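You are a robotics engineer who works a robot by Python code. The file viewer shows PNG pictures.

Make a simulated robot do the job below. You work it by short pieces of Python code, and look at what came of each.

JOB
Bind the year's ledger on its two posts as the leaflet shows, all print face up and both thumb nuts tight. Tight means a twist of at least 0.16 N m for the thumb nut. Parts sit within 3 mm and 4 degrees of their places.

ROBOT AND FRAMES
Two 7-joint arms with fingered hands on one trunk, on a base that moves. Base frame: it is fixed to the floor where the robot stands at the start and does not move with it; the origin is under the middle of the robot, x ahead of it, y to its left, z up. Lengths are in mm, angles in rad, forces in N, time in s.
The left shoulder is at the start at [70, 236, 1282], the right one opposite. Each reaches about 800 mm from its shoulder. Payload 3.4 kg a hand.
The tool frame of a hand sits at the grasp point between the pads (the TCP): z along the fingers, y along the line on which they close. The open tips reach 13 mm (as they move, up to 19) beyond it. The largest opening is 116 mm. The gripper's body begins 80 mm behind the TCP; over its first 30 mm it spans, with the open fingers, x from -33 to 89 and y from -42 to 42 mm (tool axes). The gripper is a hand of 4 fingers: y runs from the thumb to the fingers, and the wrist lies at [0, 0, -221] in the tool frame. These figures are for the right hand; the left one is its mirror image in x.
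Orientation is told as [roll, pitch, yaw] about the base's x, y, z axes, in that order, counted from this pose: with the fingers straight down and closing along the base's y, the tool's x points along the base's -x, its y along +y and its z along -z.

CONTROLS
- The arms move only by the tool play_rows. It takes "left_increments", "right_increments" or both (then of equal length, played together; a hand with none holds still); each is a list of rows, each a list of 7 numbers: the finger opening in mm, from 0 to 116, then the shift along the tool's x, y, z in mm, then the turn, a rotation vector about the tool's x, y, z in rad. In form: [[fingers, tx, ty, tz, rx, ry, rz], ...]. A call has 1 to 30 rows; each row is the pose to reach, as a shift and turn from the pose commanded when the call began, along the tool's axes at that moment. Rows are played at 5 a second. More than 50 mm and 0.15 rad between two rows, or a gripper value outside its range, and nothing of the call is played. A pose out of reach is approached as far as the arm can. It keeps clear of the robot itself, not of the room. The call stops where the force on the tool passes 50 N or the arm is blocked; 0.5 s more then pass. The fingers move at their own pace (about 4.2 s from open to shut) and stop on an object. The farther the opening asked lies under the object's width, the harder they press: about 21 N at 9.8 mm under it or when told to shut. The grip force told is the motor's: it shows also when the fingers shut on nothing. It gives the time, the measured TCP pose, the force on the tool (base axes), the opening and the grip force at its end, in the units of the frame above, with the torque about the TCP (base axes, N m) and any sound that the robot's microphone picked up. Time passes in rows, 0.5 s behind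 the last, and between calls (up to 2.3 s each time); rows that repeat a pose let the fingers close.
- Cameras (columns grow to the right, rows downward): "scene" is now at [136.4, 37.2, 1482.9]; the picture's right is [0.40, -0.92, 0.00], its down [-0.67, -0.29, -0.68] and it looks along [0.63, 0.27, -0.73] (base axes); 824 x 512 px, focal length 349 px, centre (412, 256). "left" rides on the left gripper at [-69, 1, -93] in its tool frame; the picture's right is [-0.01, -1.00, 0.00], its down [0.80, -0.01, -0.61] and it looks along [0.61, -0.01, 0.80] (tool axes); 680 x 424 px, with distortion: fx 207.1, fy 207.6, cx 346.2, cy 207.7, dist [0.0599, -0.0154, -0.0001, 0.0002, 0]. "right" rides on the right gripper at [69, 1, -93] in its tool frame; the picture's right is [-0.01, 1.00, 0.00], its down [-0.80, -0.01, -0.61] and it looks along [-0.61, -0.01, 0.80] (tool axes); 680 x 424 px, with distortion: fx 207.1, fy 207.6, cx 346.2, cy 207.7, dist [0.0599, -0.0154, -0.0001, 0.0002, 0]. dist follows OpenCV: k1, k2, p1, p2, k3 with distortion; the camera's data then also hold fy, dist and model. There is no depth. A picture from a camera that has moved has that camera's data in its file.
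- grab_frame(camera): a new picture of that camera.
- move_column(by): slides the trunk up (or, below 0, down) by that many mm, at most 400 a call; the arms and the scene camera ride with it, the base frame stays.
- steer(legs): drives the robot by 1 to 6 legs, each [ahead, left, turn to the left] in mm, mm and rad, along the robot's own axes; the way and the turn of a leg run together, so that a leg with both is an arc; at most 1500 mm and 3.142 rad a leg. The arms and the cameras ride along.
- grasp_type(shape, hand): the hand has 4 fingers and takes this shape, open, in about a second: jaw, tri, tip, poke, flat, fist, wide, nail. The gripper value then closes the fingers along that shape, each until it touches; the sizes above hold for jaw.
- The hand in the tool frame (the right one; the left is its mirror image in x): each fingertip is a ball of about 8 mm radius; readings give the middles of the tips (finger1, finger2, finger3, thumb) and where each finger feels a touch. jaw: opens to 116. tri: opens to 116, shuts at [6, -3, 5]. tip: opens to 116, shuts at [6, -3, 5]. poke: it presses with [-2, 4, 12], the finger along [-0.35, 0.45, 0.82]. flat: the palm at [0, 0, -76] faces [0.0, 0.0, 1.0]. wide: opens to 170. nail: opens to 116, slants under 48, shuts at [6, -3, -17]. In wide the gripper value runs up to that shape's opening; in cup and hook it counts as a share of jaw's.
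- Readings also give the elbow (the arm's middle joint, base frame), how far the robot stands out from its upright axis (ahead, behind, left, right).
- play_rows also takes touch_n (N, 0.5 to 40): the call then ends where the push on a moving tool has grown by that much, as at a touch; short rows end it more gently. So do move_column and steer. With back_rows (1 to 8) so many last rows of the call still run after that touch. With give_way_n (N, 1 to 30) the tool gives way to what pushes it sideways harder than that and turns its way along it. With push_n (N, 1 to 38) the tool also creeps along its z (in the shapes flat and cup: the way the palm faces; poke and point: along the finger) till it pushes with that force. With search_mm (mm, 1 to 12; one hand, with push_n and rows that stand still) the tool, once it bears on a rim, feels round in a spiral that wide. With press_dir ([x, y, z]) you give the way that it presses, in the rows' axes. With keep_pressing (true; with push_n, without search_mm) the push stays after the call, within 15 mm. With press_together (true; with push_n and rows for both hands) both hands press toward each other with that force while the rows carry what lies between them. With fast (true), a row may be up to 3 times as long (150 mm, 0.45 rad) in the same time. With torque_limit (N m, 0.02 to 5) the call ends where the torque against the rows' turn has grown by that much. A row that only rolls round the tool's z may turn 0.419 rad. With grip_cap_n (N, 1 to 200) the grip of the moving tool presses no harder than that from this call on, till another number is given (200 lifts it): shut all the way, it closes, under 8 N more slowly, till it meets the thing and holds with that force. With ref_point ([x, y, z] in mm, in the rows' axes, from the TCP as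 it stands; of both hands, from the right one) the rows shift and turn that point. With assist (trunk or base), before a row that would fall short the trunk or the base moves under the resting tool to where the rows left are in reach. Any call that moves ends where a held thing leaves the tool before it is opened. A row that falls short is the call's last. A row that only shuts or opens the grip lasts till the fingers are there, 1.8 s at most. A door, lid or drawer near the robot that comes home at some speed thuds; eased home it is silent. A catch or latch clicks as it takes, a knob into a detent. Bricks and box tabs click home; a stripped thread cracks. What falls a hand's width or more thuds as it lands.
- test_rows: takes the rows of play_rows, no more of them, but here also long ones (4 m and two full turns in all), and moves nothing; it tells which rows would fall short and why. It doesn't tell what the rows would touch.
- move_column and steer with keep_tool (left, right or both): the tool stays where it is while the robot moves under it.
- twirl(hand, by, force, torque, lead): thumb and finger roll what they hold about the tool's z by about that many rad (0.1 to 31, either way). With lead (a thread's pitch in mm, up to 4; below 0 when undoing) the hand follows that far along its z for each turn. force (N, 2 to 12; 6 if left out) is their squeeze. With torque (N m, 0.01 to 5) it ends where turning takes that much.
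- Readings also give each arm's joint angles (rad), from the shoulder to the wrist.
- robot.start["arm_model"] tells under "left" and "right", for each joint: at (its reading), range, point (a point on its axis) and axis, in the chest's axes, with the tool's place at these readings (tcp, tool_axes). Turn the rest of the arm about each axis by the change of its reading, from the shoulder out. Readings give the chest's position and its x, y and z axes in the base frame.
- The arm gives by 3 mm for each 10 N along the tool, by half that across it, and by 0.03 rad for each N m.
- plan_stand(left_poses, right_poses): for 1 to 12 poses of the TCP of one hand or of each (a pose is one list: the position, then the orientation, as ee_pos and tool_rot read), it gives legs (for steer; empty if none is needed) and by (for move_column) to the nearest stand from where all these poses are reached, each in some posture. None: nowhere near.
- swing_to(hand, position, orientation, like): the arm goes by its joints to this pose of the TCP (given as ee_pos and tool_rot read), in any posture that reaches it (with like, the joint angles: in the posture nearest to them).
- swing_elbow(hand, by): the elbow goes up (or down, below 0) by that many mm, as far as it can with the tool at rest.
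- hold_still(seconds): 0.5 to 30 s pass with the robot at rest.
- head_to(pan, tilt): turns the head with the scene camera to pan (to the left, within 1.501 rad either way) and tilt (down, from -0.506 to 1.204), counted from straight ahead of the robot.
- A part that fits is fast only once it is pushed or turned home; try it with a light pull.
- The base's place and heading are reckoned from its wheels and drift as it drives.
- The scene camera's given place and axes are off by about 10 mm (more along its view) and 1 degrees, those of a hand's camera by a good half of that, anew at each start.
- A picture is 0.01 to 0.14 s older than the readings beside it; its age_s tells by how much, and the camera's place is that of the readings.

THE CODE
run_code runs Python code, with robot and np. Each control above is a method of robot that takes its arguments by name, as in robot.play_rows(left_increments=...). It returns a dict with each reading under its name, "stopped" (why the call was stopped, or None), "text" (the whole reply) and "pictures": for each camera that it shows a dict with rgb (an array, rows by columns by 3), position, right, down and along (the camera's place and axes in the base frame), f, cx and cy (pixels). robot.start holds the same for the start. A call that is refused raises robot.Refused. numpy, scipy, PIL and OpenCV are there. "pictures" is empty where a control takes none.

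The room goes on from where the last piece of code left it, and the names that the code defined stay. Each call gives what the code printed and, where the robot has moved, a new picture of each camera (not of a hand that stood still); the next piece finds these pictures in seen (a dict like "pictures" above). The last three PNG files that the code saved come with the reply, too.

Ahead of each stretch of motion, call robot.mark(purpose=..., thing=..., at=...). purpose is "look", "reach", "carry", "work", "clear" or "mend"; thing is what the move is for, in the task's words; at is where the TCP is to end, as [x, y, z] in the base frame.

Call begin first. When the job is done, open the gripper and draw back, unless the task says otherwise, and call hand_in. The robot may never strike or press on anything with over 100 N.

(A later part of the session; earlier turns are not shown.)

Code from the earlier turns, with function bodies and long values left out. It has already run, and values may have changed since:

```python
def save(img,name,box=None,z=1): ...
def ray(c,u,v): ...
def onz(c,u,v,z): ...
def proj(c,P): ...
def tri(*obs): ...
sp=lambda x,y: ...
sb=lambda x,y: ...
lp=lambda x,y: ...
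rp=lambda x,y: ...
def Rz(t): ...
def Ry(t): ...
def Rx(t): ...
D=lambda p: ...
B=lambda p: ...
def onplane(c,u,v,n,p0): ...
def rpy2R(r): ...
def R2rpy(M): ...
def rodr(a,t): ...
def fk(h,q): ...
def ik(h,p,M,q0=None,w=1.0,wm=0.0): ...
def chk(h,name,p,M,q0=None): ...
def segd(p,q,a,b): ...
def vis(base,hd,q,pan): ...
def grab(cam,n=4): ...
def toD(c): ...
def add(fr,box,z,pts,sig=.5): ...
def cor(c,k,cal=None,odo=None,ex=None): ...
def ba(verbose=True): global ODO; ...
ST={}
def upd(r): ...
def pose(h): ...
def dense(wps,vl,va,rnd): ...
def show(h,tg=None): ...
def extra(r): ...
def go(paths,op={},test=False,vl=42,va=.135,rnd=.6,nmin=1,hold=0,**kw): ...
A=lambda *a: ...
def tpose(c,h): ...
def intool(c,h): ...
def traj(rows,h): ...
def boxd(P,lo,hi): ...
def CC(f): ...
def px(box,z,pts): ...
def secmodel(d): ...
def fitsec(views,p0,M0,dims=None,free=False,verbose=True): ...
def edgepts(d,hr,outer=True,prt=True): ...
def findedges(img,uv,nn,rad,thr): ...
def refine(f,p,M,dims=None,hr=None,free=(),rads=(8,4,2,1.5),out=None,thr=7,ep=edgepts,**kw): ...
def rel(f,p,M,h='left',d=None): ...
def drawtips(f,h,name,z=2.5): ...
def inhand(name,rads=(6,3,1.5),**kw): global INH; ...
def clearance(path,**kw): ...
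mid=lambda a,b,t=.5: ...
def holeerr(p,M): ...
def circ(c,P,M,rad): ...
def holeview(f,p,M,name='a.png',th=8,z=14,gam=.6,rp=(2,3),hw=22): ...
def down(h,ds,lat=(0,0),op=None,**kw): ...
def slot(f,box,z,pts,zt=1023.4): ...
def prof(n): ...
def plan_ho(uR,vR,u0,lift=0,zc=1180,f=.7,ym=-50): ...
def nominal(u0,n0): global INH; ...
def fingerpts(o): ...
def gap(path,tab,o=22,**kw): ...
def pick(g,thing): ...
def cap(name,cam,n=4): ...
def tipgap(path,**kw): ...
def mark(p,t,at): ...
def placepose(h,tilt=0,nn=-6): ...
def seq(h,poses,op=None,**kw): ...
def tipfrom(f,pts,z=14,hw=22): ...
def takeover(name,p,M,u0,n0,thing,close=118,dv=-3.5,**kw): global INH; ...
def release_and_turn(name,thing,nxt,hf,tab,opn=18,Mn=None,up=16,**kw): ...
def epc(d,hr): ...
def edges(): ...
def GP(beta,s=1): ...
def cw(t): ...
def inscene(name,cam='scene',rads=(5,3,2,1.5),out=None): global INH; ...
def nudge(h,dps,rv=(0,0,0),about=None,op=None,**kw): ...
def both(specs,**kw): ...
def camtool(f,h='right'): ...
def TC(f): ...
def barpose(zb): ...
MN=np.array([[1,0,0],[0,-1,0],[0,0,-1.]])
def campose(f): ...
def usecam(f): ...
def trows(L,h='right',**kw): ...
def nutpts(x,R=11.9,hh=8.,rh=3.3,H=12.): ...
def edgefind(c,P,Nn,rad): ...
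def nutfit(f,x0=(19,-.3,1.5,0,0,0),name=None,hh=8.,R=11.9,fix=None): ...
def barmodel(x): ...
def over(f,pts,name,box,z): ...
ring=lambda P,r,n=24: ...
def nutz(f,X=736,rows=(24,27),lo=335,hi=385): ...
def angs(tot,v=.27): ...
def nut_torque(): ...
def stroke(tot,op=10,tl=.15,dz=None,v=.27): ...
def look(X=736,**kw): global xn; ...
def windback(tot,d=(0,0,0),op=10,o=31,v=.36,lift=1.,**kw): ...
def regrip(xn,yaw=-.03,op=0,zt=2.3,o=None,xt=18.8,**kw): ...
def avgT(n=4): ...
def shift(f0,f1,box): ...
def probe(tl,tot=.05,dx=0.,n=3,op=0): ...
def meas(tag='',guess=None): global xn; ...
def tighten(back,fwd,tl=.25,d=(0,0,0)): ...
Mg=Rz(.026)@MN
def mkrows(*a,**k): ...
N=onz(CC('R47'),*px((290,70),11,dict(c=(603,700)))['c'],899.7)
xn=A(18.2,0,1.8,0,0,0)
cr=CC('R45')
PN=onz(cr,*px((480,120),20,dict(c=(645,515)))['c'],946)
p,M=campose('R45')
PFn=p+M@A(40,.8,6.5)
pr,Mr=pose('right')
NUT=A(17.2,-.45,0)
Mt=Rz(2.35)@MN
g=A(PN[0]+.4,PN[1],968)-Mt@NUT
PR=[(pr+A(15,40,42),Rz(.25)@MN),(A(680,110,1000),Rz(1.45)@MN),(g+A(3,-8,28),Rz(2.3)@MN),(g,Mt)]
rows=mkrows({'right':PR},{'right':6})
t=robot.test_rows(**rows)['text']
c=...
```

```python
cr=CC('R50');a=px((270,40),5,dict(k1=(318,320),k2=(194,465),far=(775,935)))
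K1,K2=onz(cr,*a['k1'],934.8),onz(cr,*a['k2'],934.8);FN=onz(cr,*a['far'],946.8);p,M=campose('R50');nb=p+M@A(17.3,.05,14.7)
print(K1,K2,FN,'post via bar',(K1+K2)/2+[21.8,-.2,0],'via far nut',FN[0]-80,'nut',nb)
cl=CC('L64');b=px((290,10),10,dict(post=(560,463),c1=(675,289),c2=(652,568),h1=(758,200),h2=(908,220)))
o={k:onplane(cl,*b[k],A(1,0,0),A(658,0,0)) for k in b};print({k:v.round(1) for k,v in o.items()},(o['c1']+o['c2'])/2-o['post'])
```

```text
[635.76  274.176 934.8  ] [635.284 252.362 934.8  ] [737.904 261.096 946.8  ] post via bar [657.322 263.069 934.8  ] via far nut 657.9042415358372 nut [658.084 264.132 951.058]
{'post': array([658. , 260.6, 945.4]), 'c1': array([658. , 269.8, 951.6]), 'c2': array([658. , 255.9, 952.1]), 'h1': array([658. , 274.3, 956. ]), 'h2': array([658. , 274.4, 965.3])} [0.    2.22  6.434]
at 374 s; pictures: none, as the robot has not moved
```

```python
r=down('right',[1.5,3.2,4.7],lat=(-.1,-2.2))
c=cap('R51','right');save(c['rgb'],'a.png',(290,85,410,195),10)
c=cap('L86','left');save(c['rgb'],'b.png',(290,10,410,110),10)
```

```text
right [670.4 248.3 962.3]  F [ 0.3 -0.3  0.2] T [ 0.03  0.03 -0.01] w 18.2 g 4.0
t 375.2 stopped: None {'right_touch': [[17.9, 11.5, 5.0], None, None, [16.6, -11.6, 4.4]], "right joints allow a turn about the tool's z of": [5.585, -0.349]}
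at 375 s; pictures: scene, right, a.png, b.png
```

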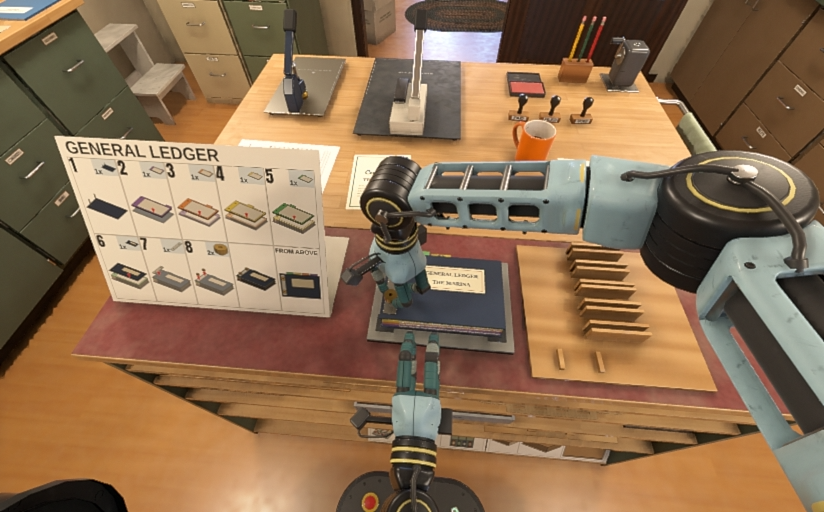

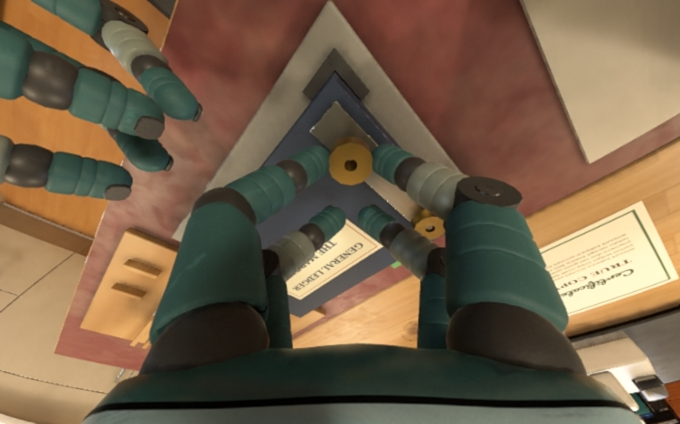

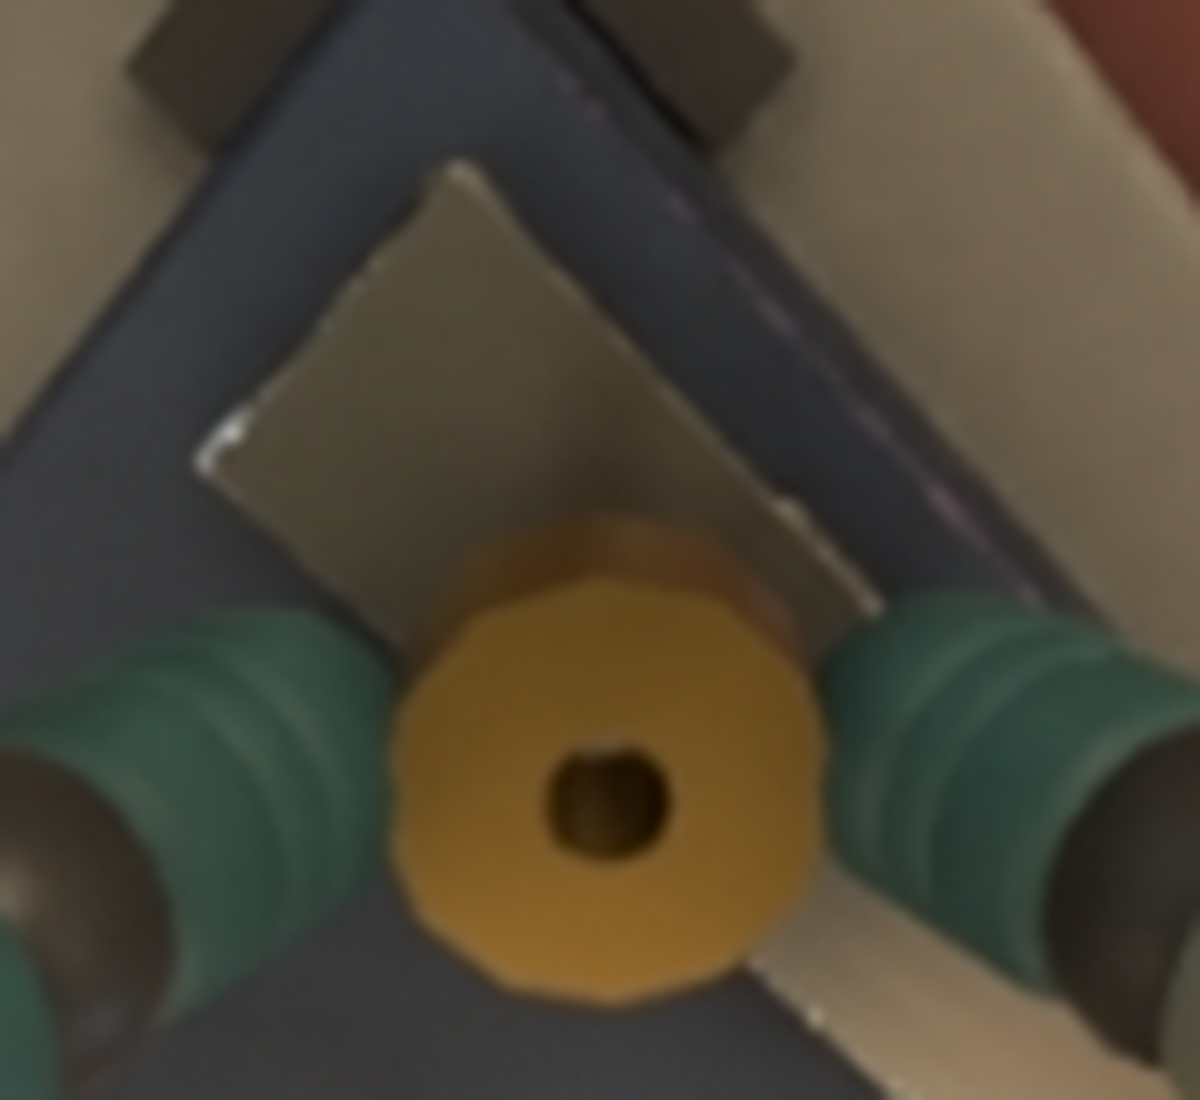

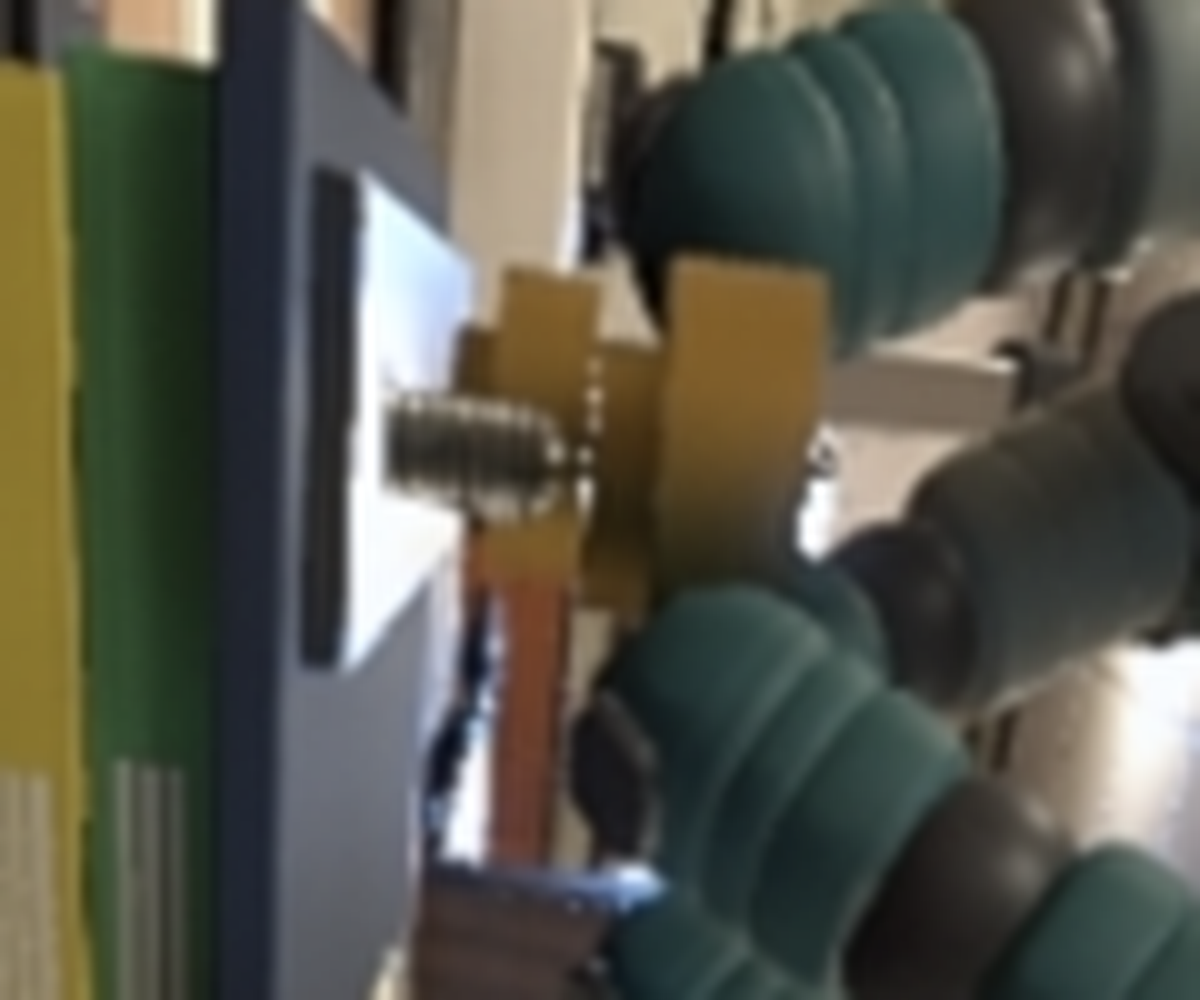

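```python
cr=CC('R51');a=px((290,85),10,dict(k1=(458,158),k2=(195,463)));K1,K2=onz(cr,*a['k1'],934.8),onz(cr,*a['k2'],934.8);p,M=campose('R51');nb=p+M@A(17.3,.05,14.7)
ex=(K1+K2)[0]/2+22.05-nb[0]+.27*(947.7-nb[2]);print(nb,ex)
r=down('right',[.6,1.3,2,2.8,3.8,5,6.2,7.2,8,8.6,9.1,9.6,10],lat=(float(np.clip(ex,-.7,.7)),.45),touch_n=2)
c=cap('L87','left');save(c['rgb'],'b.png',(290,10,410,110),10)
meas('on post')
```

```text
[658.702 261.762 946.497] -0.8484307643636418
right [670.9 248.5 959.1]  F [-0.   0.8 -1. ] T [ 0.01  0.03 -0.02] w 18.1 g 4.0
t 377.2 stopped: stopped in row 7 (right hand): the force on the tool changed by as much as was asked; the commanded pose now lies on the row's line, as far along as the tool got {'right_touch': [[18.4, 11.7, 5.4], None, None, [16.8, -10.8, 3.6]], "right joints allow a turn about the tool's z of": [5.585, -0.349], 'stopped in row 7 (right hand)': "the force on the tool changed by as much as was asked; the commanded pose now lies on the row's line, as far along as the tool got"}
on post [17.16 -0.21  3.   -0.01 -0.02  0.24] e 0.12 hand -2.350 nut -2.108 (mod 0.510) F [0.5 0.5 1. ] T 0.01
at 377 s; pictures: scene, right, b.png
```

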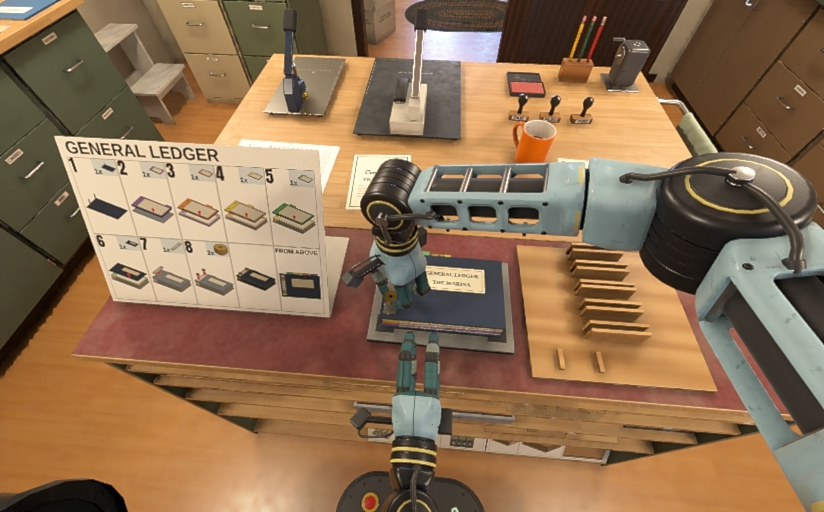

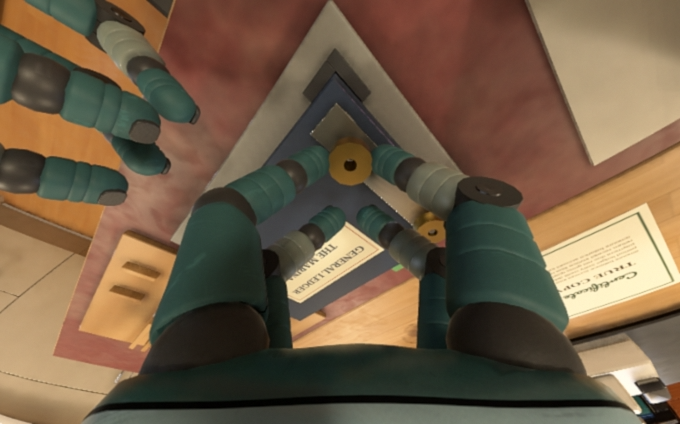

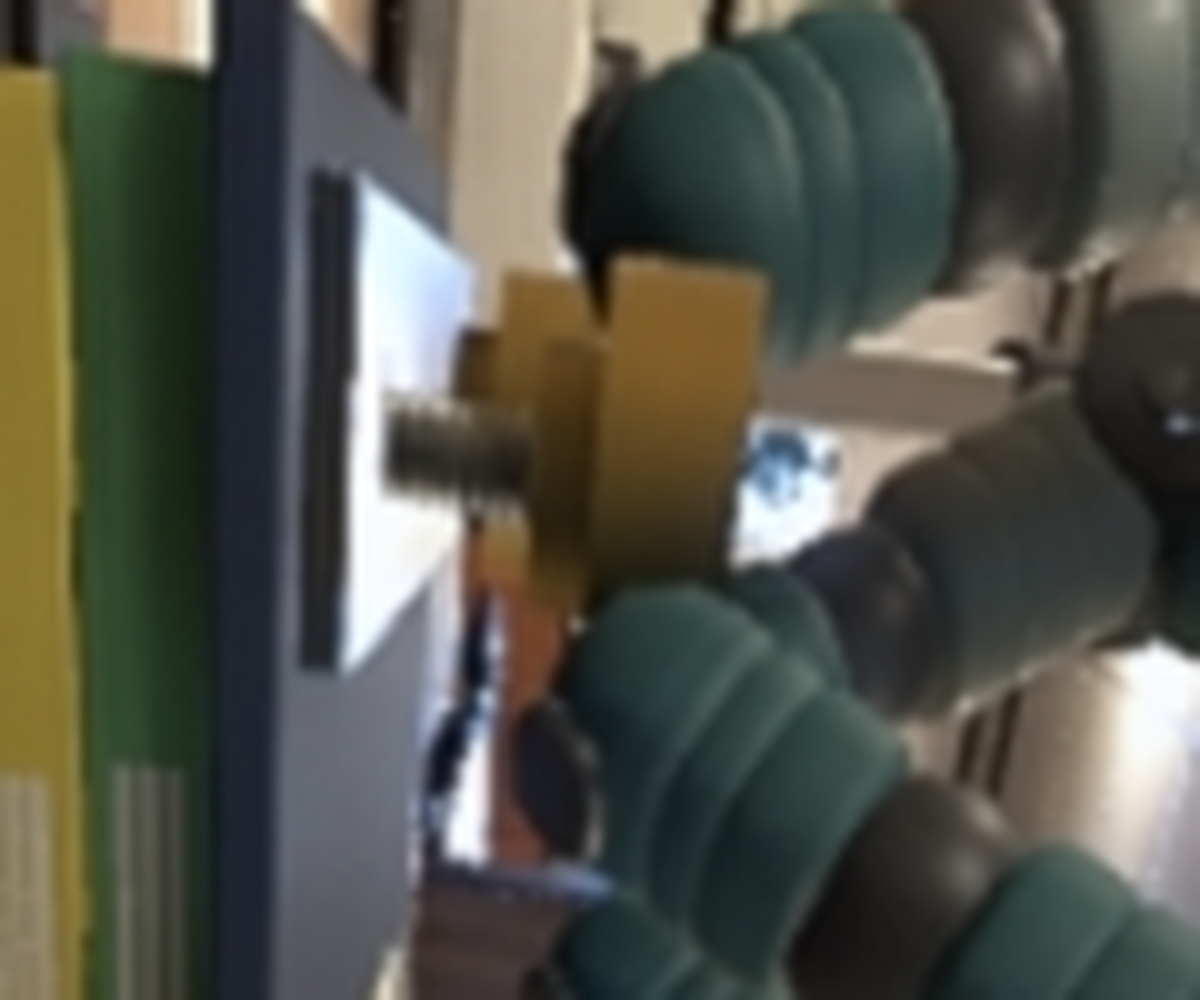

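```python
r=down('right',[.4,.9,1.5,2.2,3,3.8,4.4,4.9,5.3,5.7],lat=(0,.35),touch_n=2.5)
c=cap('L88','left');save(c['rgb'],'b.png',(290,10,410,110),10)
meas('on post')
def nz(f): return nutz(f,658,rows=(38,41),lo=335,hi=385)[1]
print([nz(f) for f in('L85','L86','L87','L88')])
```

```text
right [669.8 247.2 952.9]  F [-0.3  1.6 -0.4] T [-0.01 -0.02 -0.01] w 18.1 g 4.2
t 379.6 stopped: None {'right_touch': [[18.5, 12.6, 5.0], None, None, [16.3, -10.5, 4.1]], "right joints allow a turn about the tool's z of": [5.585, -0.349]}
on post [17.5  -0.06  2.76 -0.    0.    0.2 ] e 0.11 hand -2.350 nut -2.146 (mod 0.472) F [1.4 0.9 0.4] T -0.008
[966.36, 961.24, 956.67, 951.69]
at 380 s; pictures: scene, right, b.png
```

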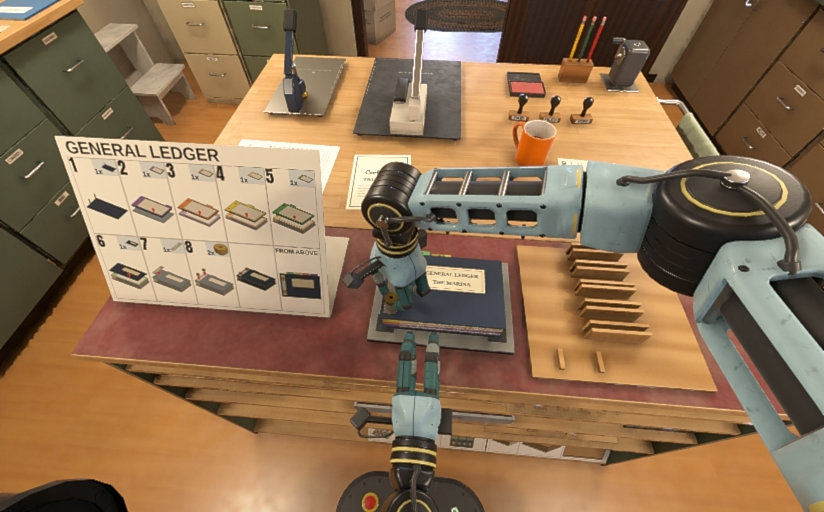

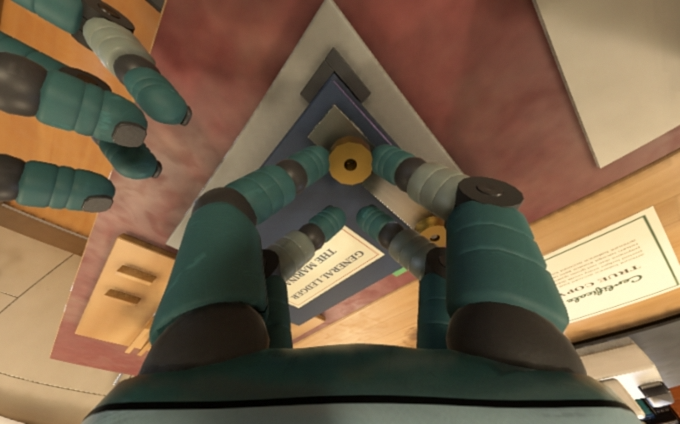

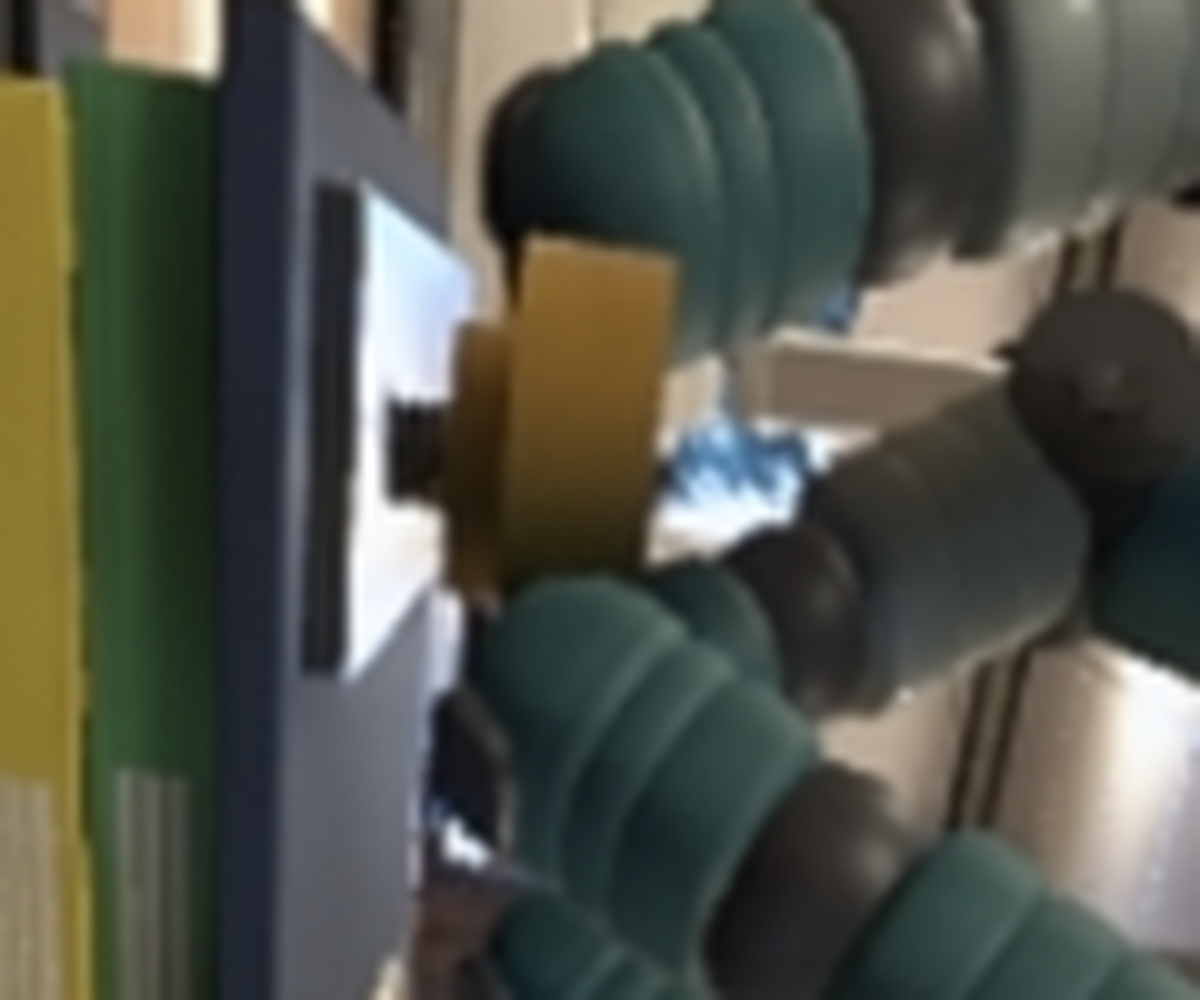

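```python
mark('work','thumb nut',pose('right')[0]-[0,0,4])
rows=[[6,.5*min(1,a),.3*min(1,a),.83*a/5.236+.6*min(1,a),0,0,a] for a in angs(5.236,.27)]
r=trows(rows,ref_point=[18.1,.2,0],torque_limit=.15,fast=True)
c=cap('L89','left');save(c['rgb'],'b.png',(290,10,410,110),10);meas('s1');print(nz('L89'),ST['right_joint angles']);save(CC('Rt')['rgb'],'a.png',(270,110,430,250),7)
```

```text
right [674.7 265.8 952. ]  F [ 0.7 -0.1 -0.5] T [ 0.01 -0.    0.02] w 16.6 g 8.1
t 384.6 stopped: None {'right_touch': [[18.7, 11.5, 3.7], None, None, [18.0, -12.6, 4.3]], "right joints allow a turn about the tool's z of": [0.349, -5.585]}
s1 [16.61 -0.76  2.94  0.   -0.    0.08] e 0.13 hand 2.887 nut 2.970 (mod 0.352) F [-0.7 -0.3  0.5] T -0.015
943.86 [1.443, 0.019, -1.756, 1.326, -1.646, 1.358, 2.642]
at 385 s; pictures: scene, right, b.png, a.png
```

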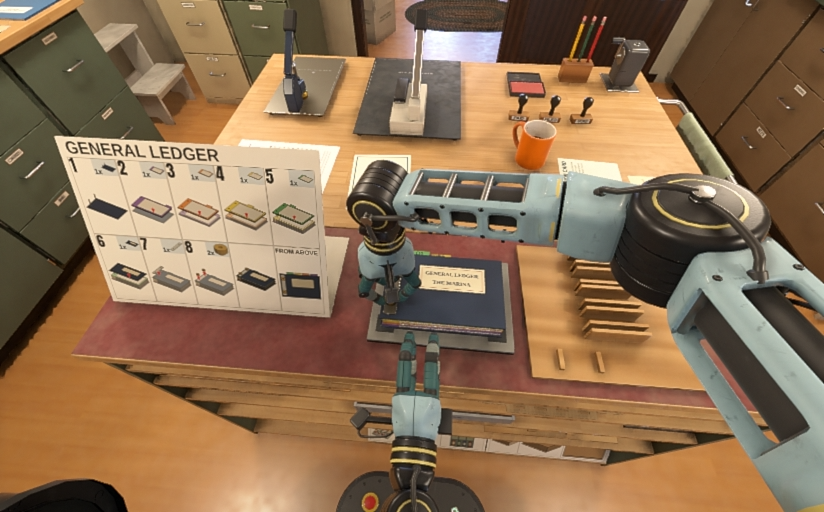

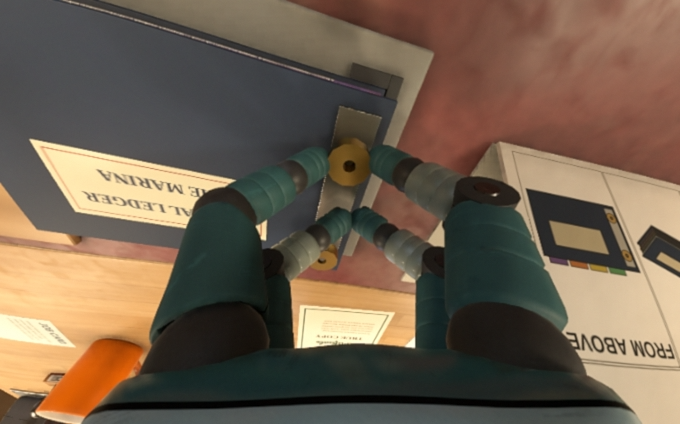

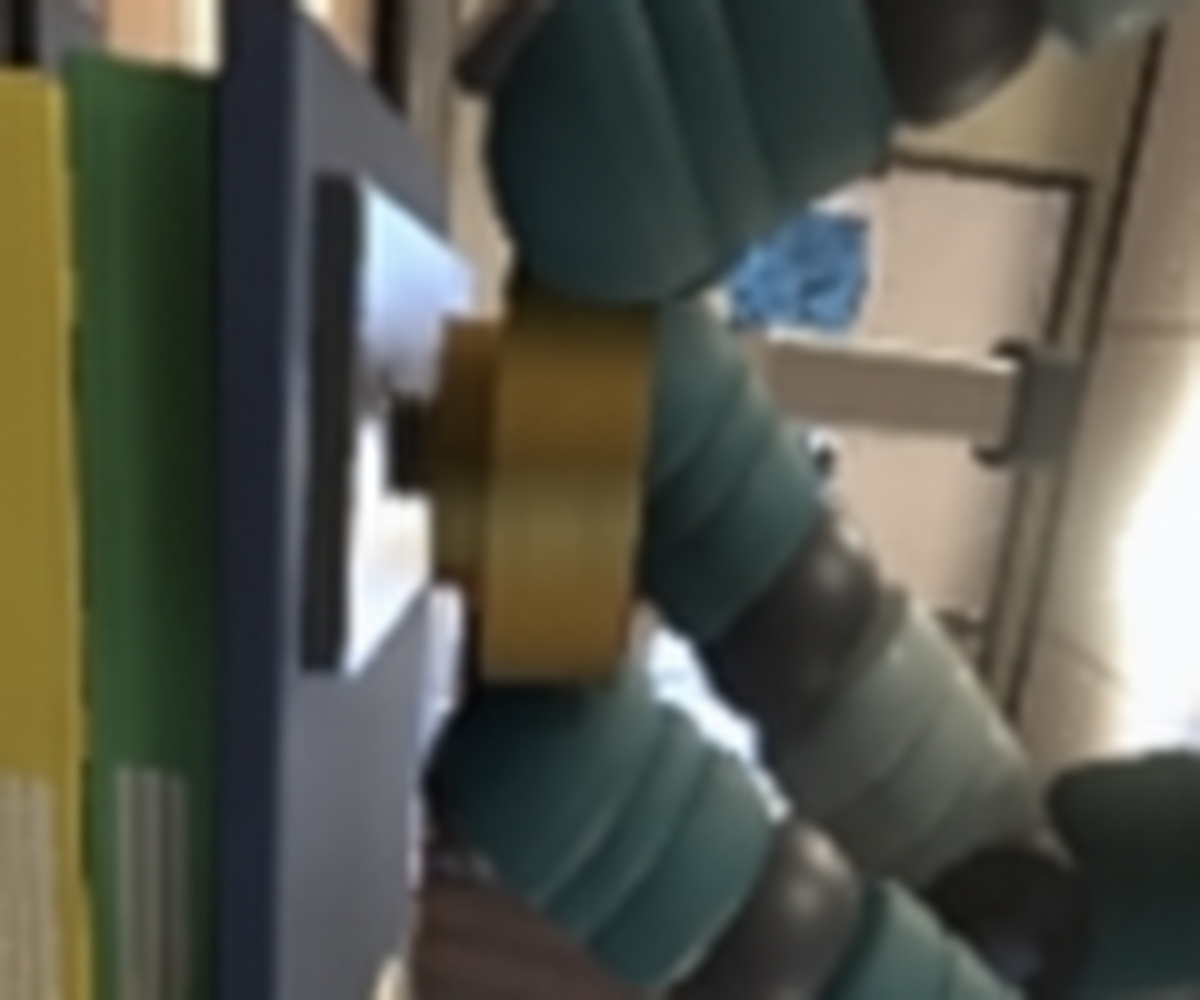

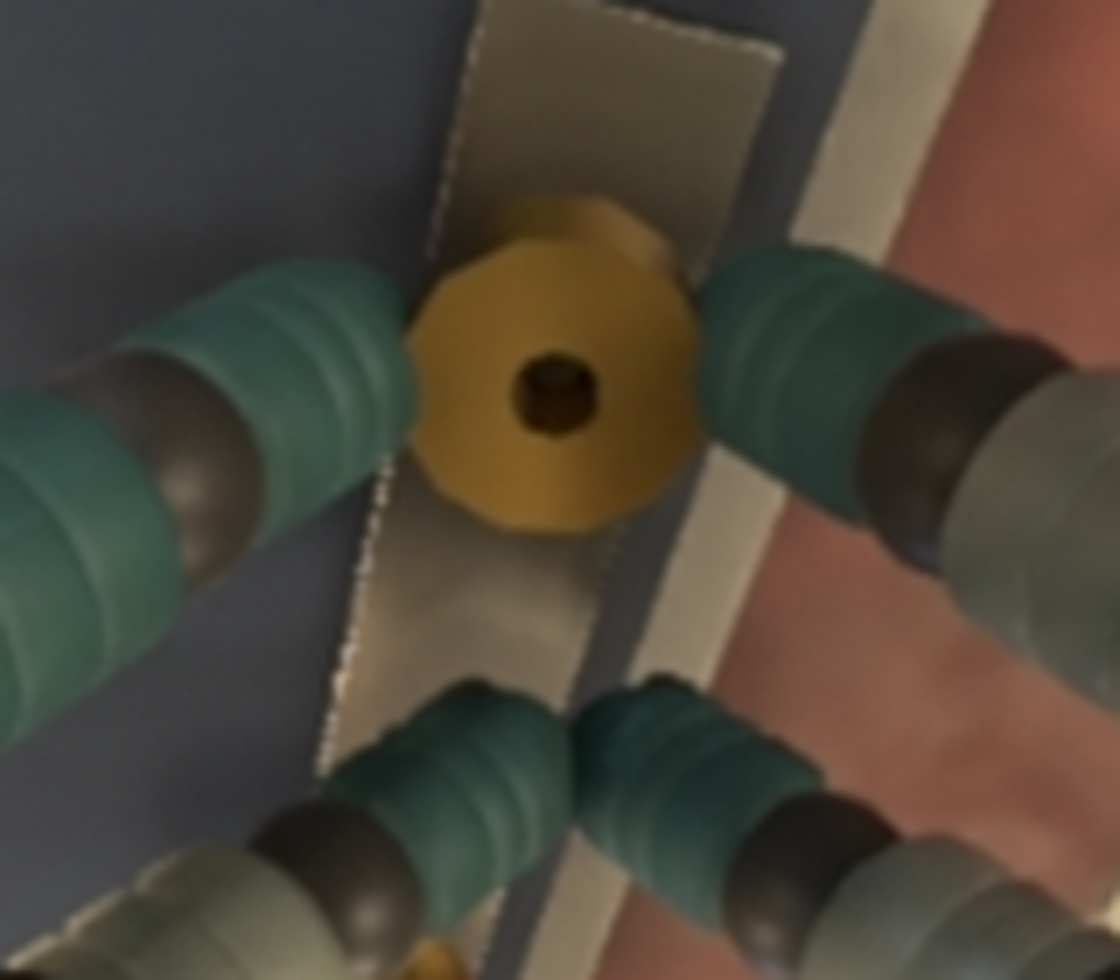

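```python
def cycle(fwd=5.236,back=5.236,tl=.13,v=.27,dz=.8):
    F,T=nut_torque();x=xn[0]+.48*(xn[2]-2.5)
    d=(float(np.clip(x-18.2+.3*F[0],-2,2)),float(np.clip(xn[1]+.3+.3*F[1],-2,2)),0)
    r=windback(back-xn[5],d=d,op=8,lift=1.6);print(np.round(d,2))
    if r['stopped'] or np.linalg.norm(ST['right_mean force'])>3.5: return False
    r=stroke(fwd,op=8,tl=tl,dz=dz,v=v);xn[0]=18.2;F,T=meas()
    return not r['stopped'] and np.linalg.norm(F)<4.5 and abs(xn[3])+abs(xn[4])<.1
for i in range(3):
    if not cycle(fwd=5.2): break
c=cap('L90','left');save(c['rgb'],'b.png',(290,10,410,110),10);save(CC('Rt')['rgb'],'a.png',(270,110,430,250),7)
```

```text
right [669.6 246.5 951.7]  F [0.4 0.5 0.1] T [-0.02 -0.02  0.05] w 16.8 g 8.3
t 390.5 stopped: None {'left_mean force': [0.21, 0.06, 0.18], 'right_mean force': [0.19, 0.32, 0.02], 'right_touch': [[17.0, 12.6, 4.9], None, None, [19.1, -11.8, 4.0]], "right joints allow a turn about the tool's z of": [5.411, -0.349]}
[-1.58 -0.55  0.  ]
right [676.1 265.2 948.5]  F [ 0.7 -0.7  1.1] T [0.01 0.04 0.04] w 16.9 g 8.3
t 395.5 stopped: None {'right_touch': [[17.3, 10.4, 4.3], None, None, [19.5, -11.3, 3.9]], "right joints allow a turn about the tool's z of": [0.349, -5.585]}
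nut F,T (array([-0.5, -0.8, -1.1]), -0.024) j7 2.683
 [18.34 -0.22  2.15  0.01 -0.01 -0.03] e 0.12 hand 2.935 nut 2.901 (mod 0.283) F [-0.5 -0.8 -1.1] T -0.024
right [670.6 246.6 949. ]  F [ 0.3 -0.6 -0.8] T [ 0.01 -0.02  0.04] w 17.3 g 7.9
t 401.2 stopped: None {'left_mean force': [0.05, 0.04, -0.16], 'right_mean force': [0.31, 0.87, 0.21], 'right_touch': [[18.1, 12.5, 4.6], None, None, [19.7, -11.5, 3.7]], "right joints allow a turn about the tool's z of": [5.585, -0.349]}
[-0.17 -0.16  0.  ]
right [677.7 266.  949.7]  F [-0.4  0.3 -0.1] T [0.01 0.01 0.01] w 17.3 g 7.7
t 406.1 stopped: None {'right_touch': [[18.4, 11.1, 5.7], None, None, [19.2, -10.9, 4.1]], "right joints allow a turn about the tool's z of": [0.349, -5.585]}
nut F,T (array([0.3, 0.4, 0.1]), -0.018) j7 2.601
 [18.66 -0.06  1.93  0.01 -0.   -0.03] e 0.12 hand 2.858 nut 2.832 (mod 0.214) F [0.3 0.4 0.1] T -0.018
right [671.9 249.2 949.5]  F [ 0.3 -0.2  0.6] T [-0.04 -0.    0.03] w 16.3 g 7.8
t 411.9 stopped: None {'left_mean force': [0.02, 0.1, 0.13], 'right_mean force': [0.02, 0.19, 0.05], 'right_touch': [[17.4, 10.7, 4.1], None, None, [18.4, -11.1, 3.5]], "right joints allow a turn about the tool's z of": [5.585, -0.349]}
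[0.28 0.36 0.  ]
right [675.4 267.7 949.1]  F [ 1.8  0.1 -1. ] T [ 0.02 -0.03  0.04] w 16.0 g 8.3
t 416.7 stopped: None {'right_touch': [[17.7, 10.7, 4.0], None, None, [18.7, -10.6, 3.2]], "right joints allow a turn about the tool's z of": [0.524, -5.411]}
nut F,T (array([-1.7, -0.5,  1. ]), -0.031) j7 2.546
 [17.91 -0.1   2.46 -0.   -0.   -0.07] e 0.19 hand 2.795 nut 2.720 (mod 0.102) F [-1.7 -0.5  1. ] T -0.031
at 417 s; pictures: scene, right, b.png, a.png
```

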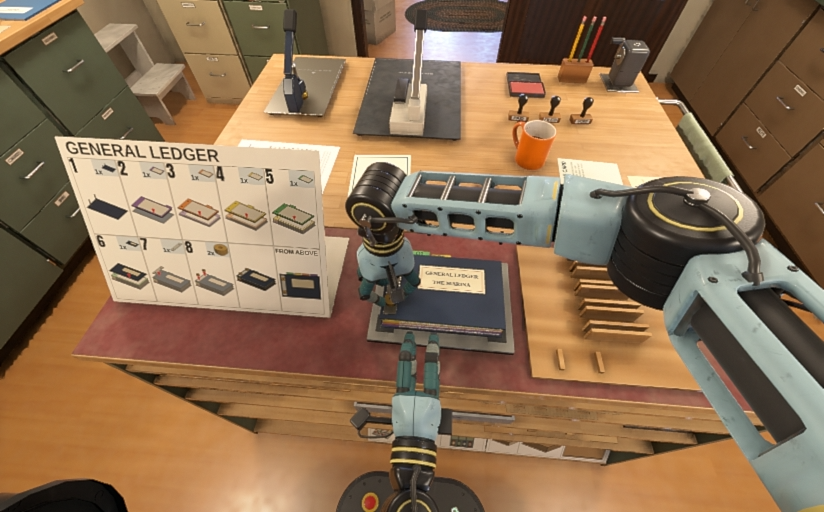

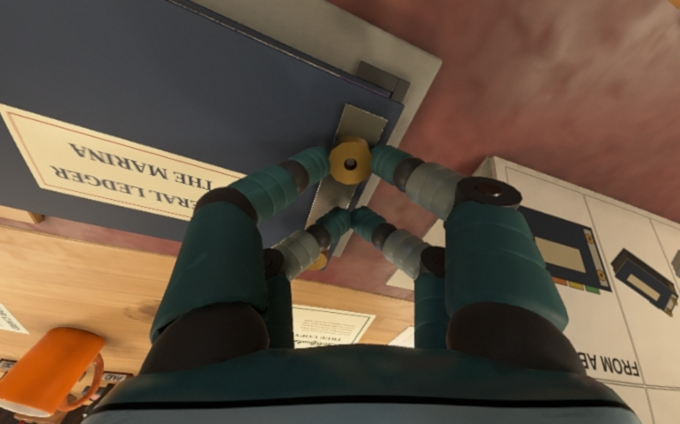

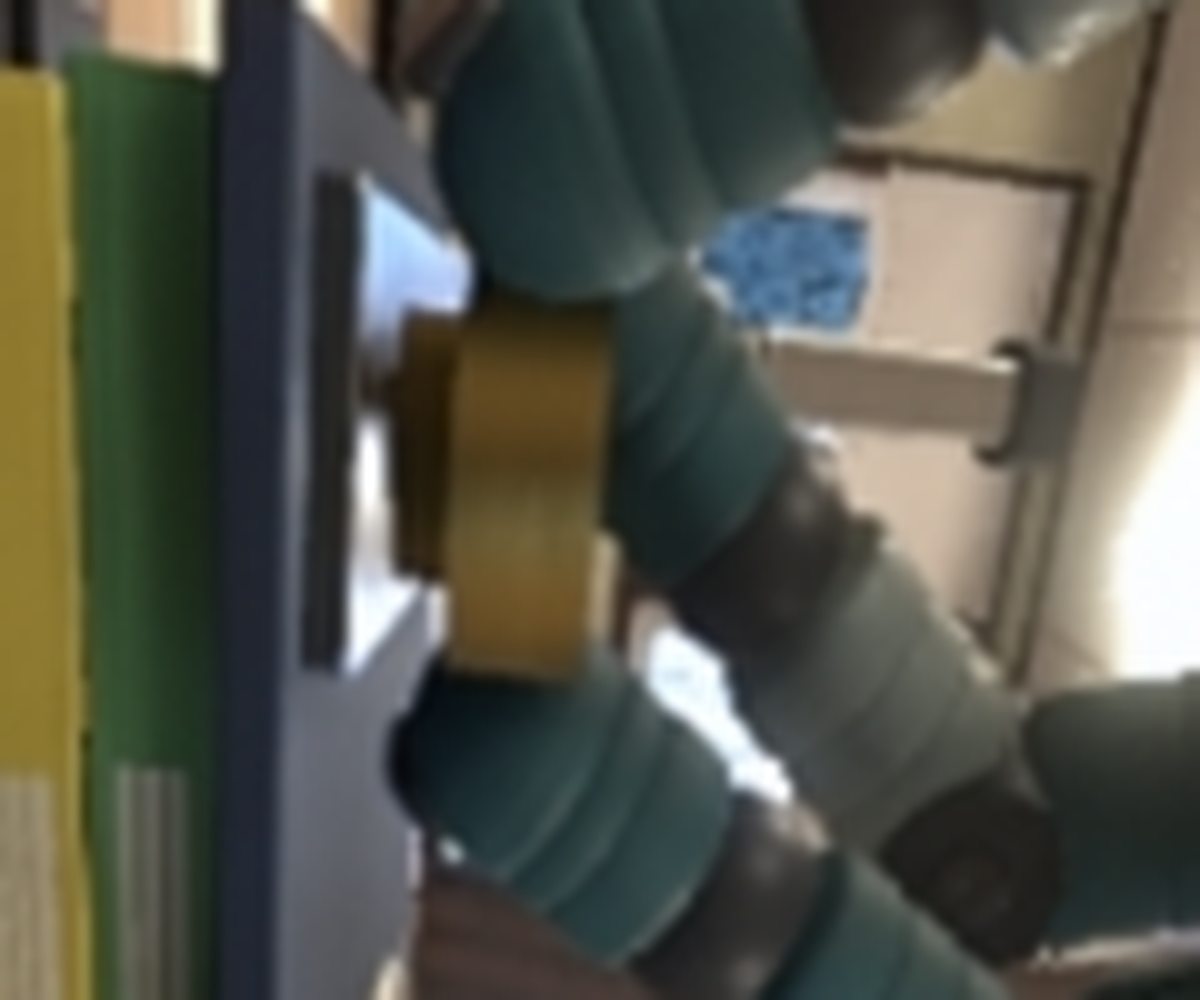

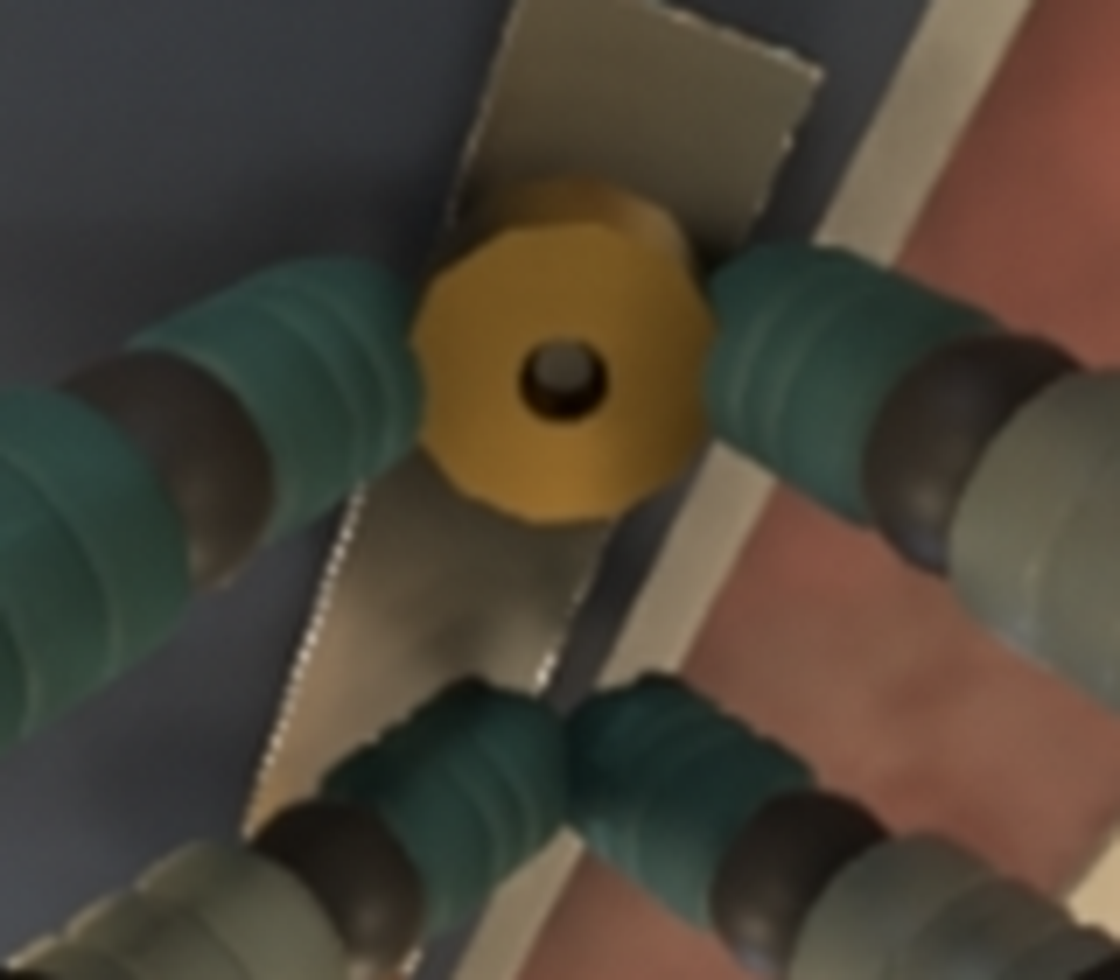

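```python
r=windback(5.236+.07,d=(-.6,0,0),op=5,lift=1.8,grip_cap_n=14)
r=stroke(3.3,op=5,tl=.1,dz=.35,v=.2);F,T=meas()
while not r['stopped'] and ST['right_joint angles'][6]<2.3 and T>-.08 and abs(xn[5])<.13 and np.hypot(*F[:2])<3.5:
    r=stroke(min(1.05,2.65-ST['right_joint angles'][6]),op=5,tl=.09,dz=.15,v=.14);F,T=meas()
c=cap('L91','left');save(c['rgb'],'b.png',(290,10,410,110),10);save(CC('Rt')['rgb'],'a.png',(270,110,430,250),7)
```

```text
right [671.6 249.4 949.5]  F [ 0.2 -0.8  0.5] T [-0.01 -0.02 -0.03] w 17.1 g 14.0
t 422.3 stopped: None {'left_mean force': [0.23, 0.15, 0.14], 'right_mean force': [-0.01, 0.23, 0.22], 'right_touch': [[19.2, 10.4, 3.5], None, None, [18.2, -11.0, 4.2]], "right joints allow a turn about the tool's z of": [5.76, -0.175]}
right [645.5 274.4 948.8]  F [ 0.2 -1.1 -0.6] T [ 0.02  0.03 -0.01] w 16.0 g 14.0
t 426.6 stopped: None {'right_touch': [[18.7, 10.7, 5.3], None, None, [19.6, -10.6, 4.0]], "right joints allow a turn about the tool's z of": [2.269, -3.665]}
nut F,T (array([0.9, 0.6, 0.6]), -0.002) j7 0.646
 [18.39 -0.15  2.54 -0.01  0.   -0.01] e 0.13 hand 0.791 nut 0.776 (mod 0.252) F [0.9 0.6 0.6] T -0.002
right [664.6 280.1 948.3]  F [-1.4  1.  -1.4] T [ 0.    0.03 -0.03] w 15.4 g 13.6
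t 429.1 stopped: None {'right_touch': [[19.3, 12.0, 4.3], None, None, [18.9, -11.7, 3.6]], "right joints allow a turn about the tool's z of": [1.396, -4.538]}
nut F,T (array([-0.6,  1.6,  1.4]), -0.001) j7 1.632
 [18.41 -0.04  2.69  0.    0.01 -0.  ] e 0.16 hand 1.847 nut 1.846 (mod 0.275) F [-0.6  1.6  1.4] T -0.001
right [676.5 267.  947.8]  F [-0.1 -0.3 -0.2] T [ 0.01 -0.02  0.01] w 14.8 g 13.6
t 431.6 stopped: None {'right_touch': [[17.8, 10.6, 5.0], None, None, [18.7, -10.3, 3.9]], "right joints allow a turn about the tool's z of": [0.349, -5.585]}
nut F,T (array([ 0.2, -0.2,  0.2]), -0.006) j7 2.609
 [17.81 -0.48  2.9   0.01 -0.   -0.04] e 0.14 hand 2.860 nut 2.823 (mod 0.205) F [ 0.2 -0.2  0.2] T -0.006
at 432 s; pictures: scene, right, b.png, a.png
```

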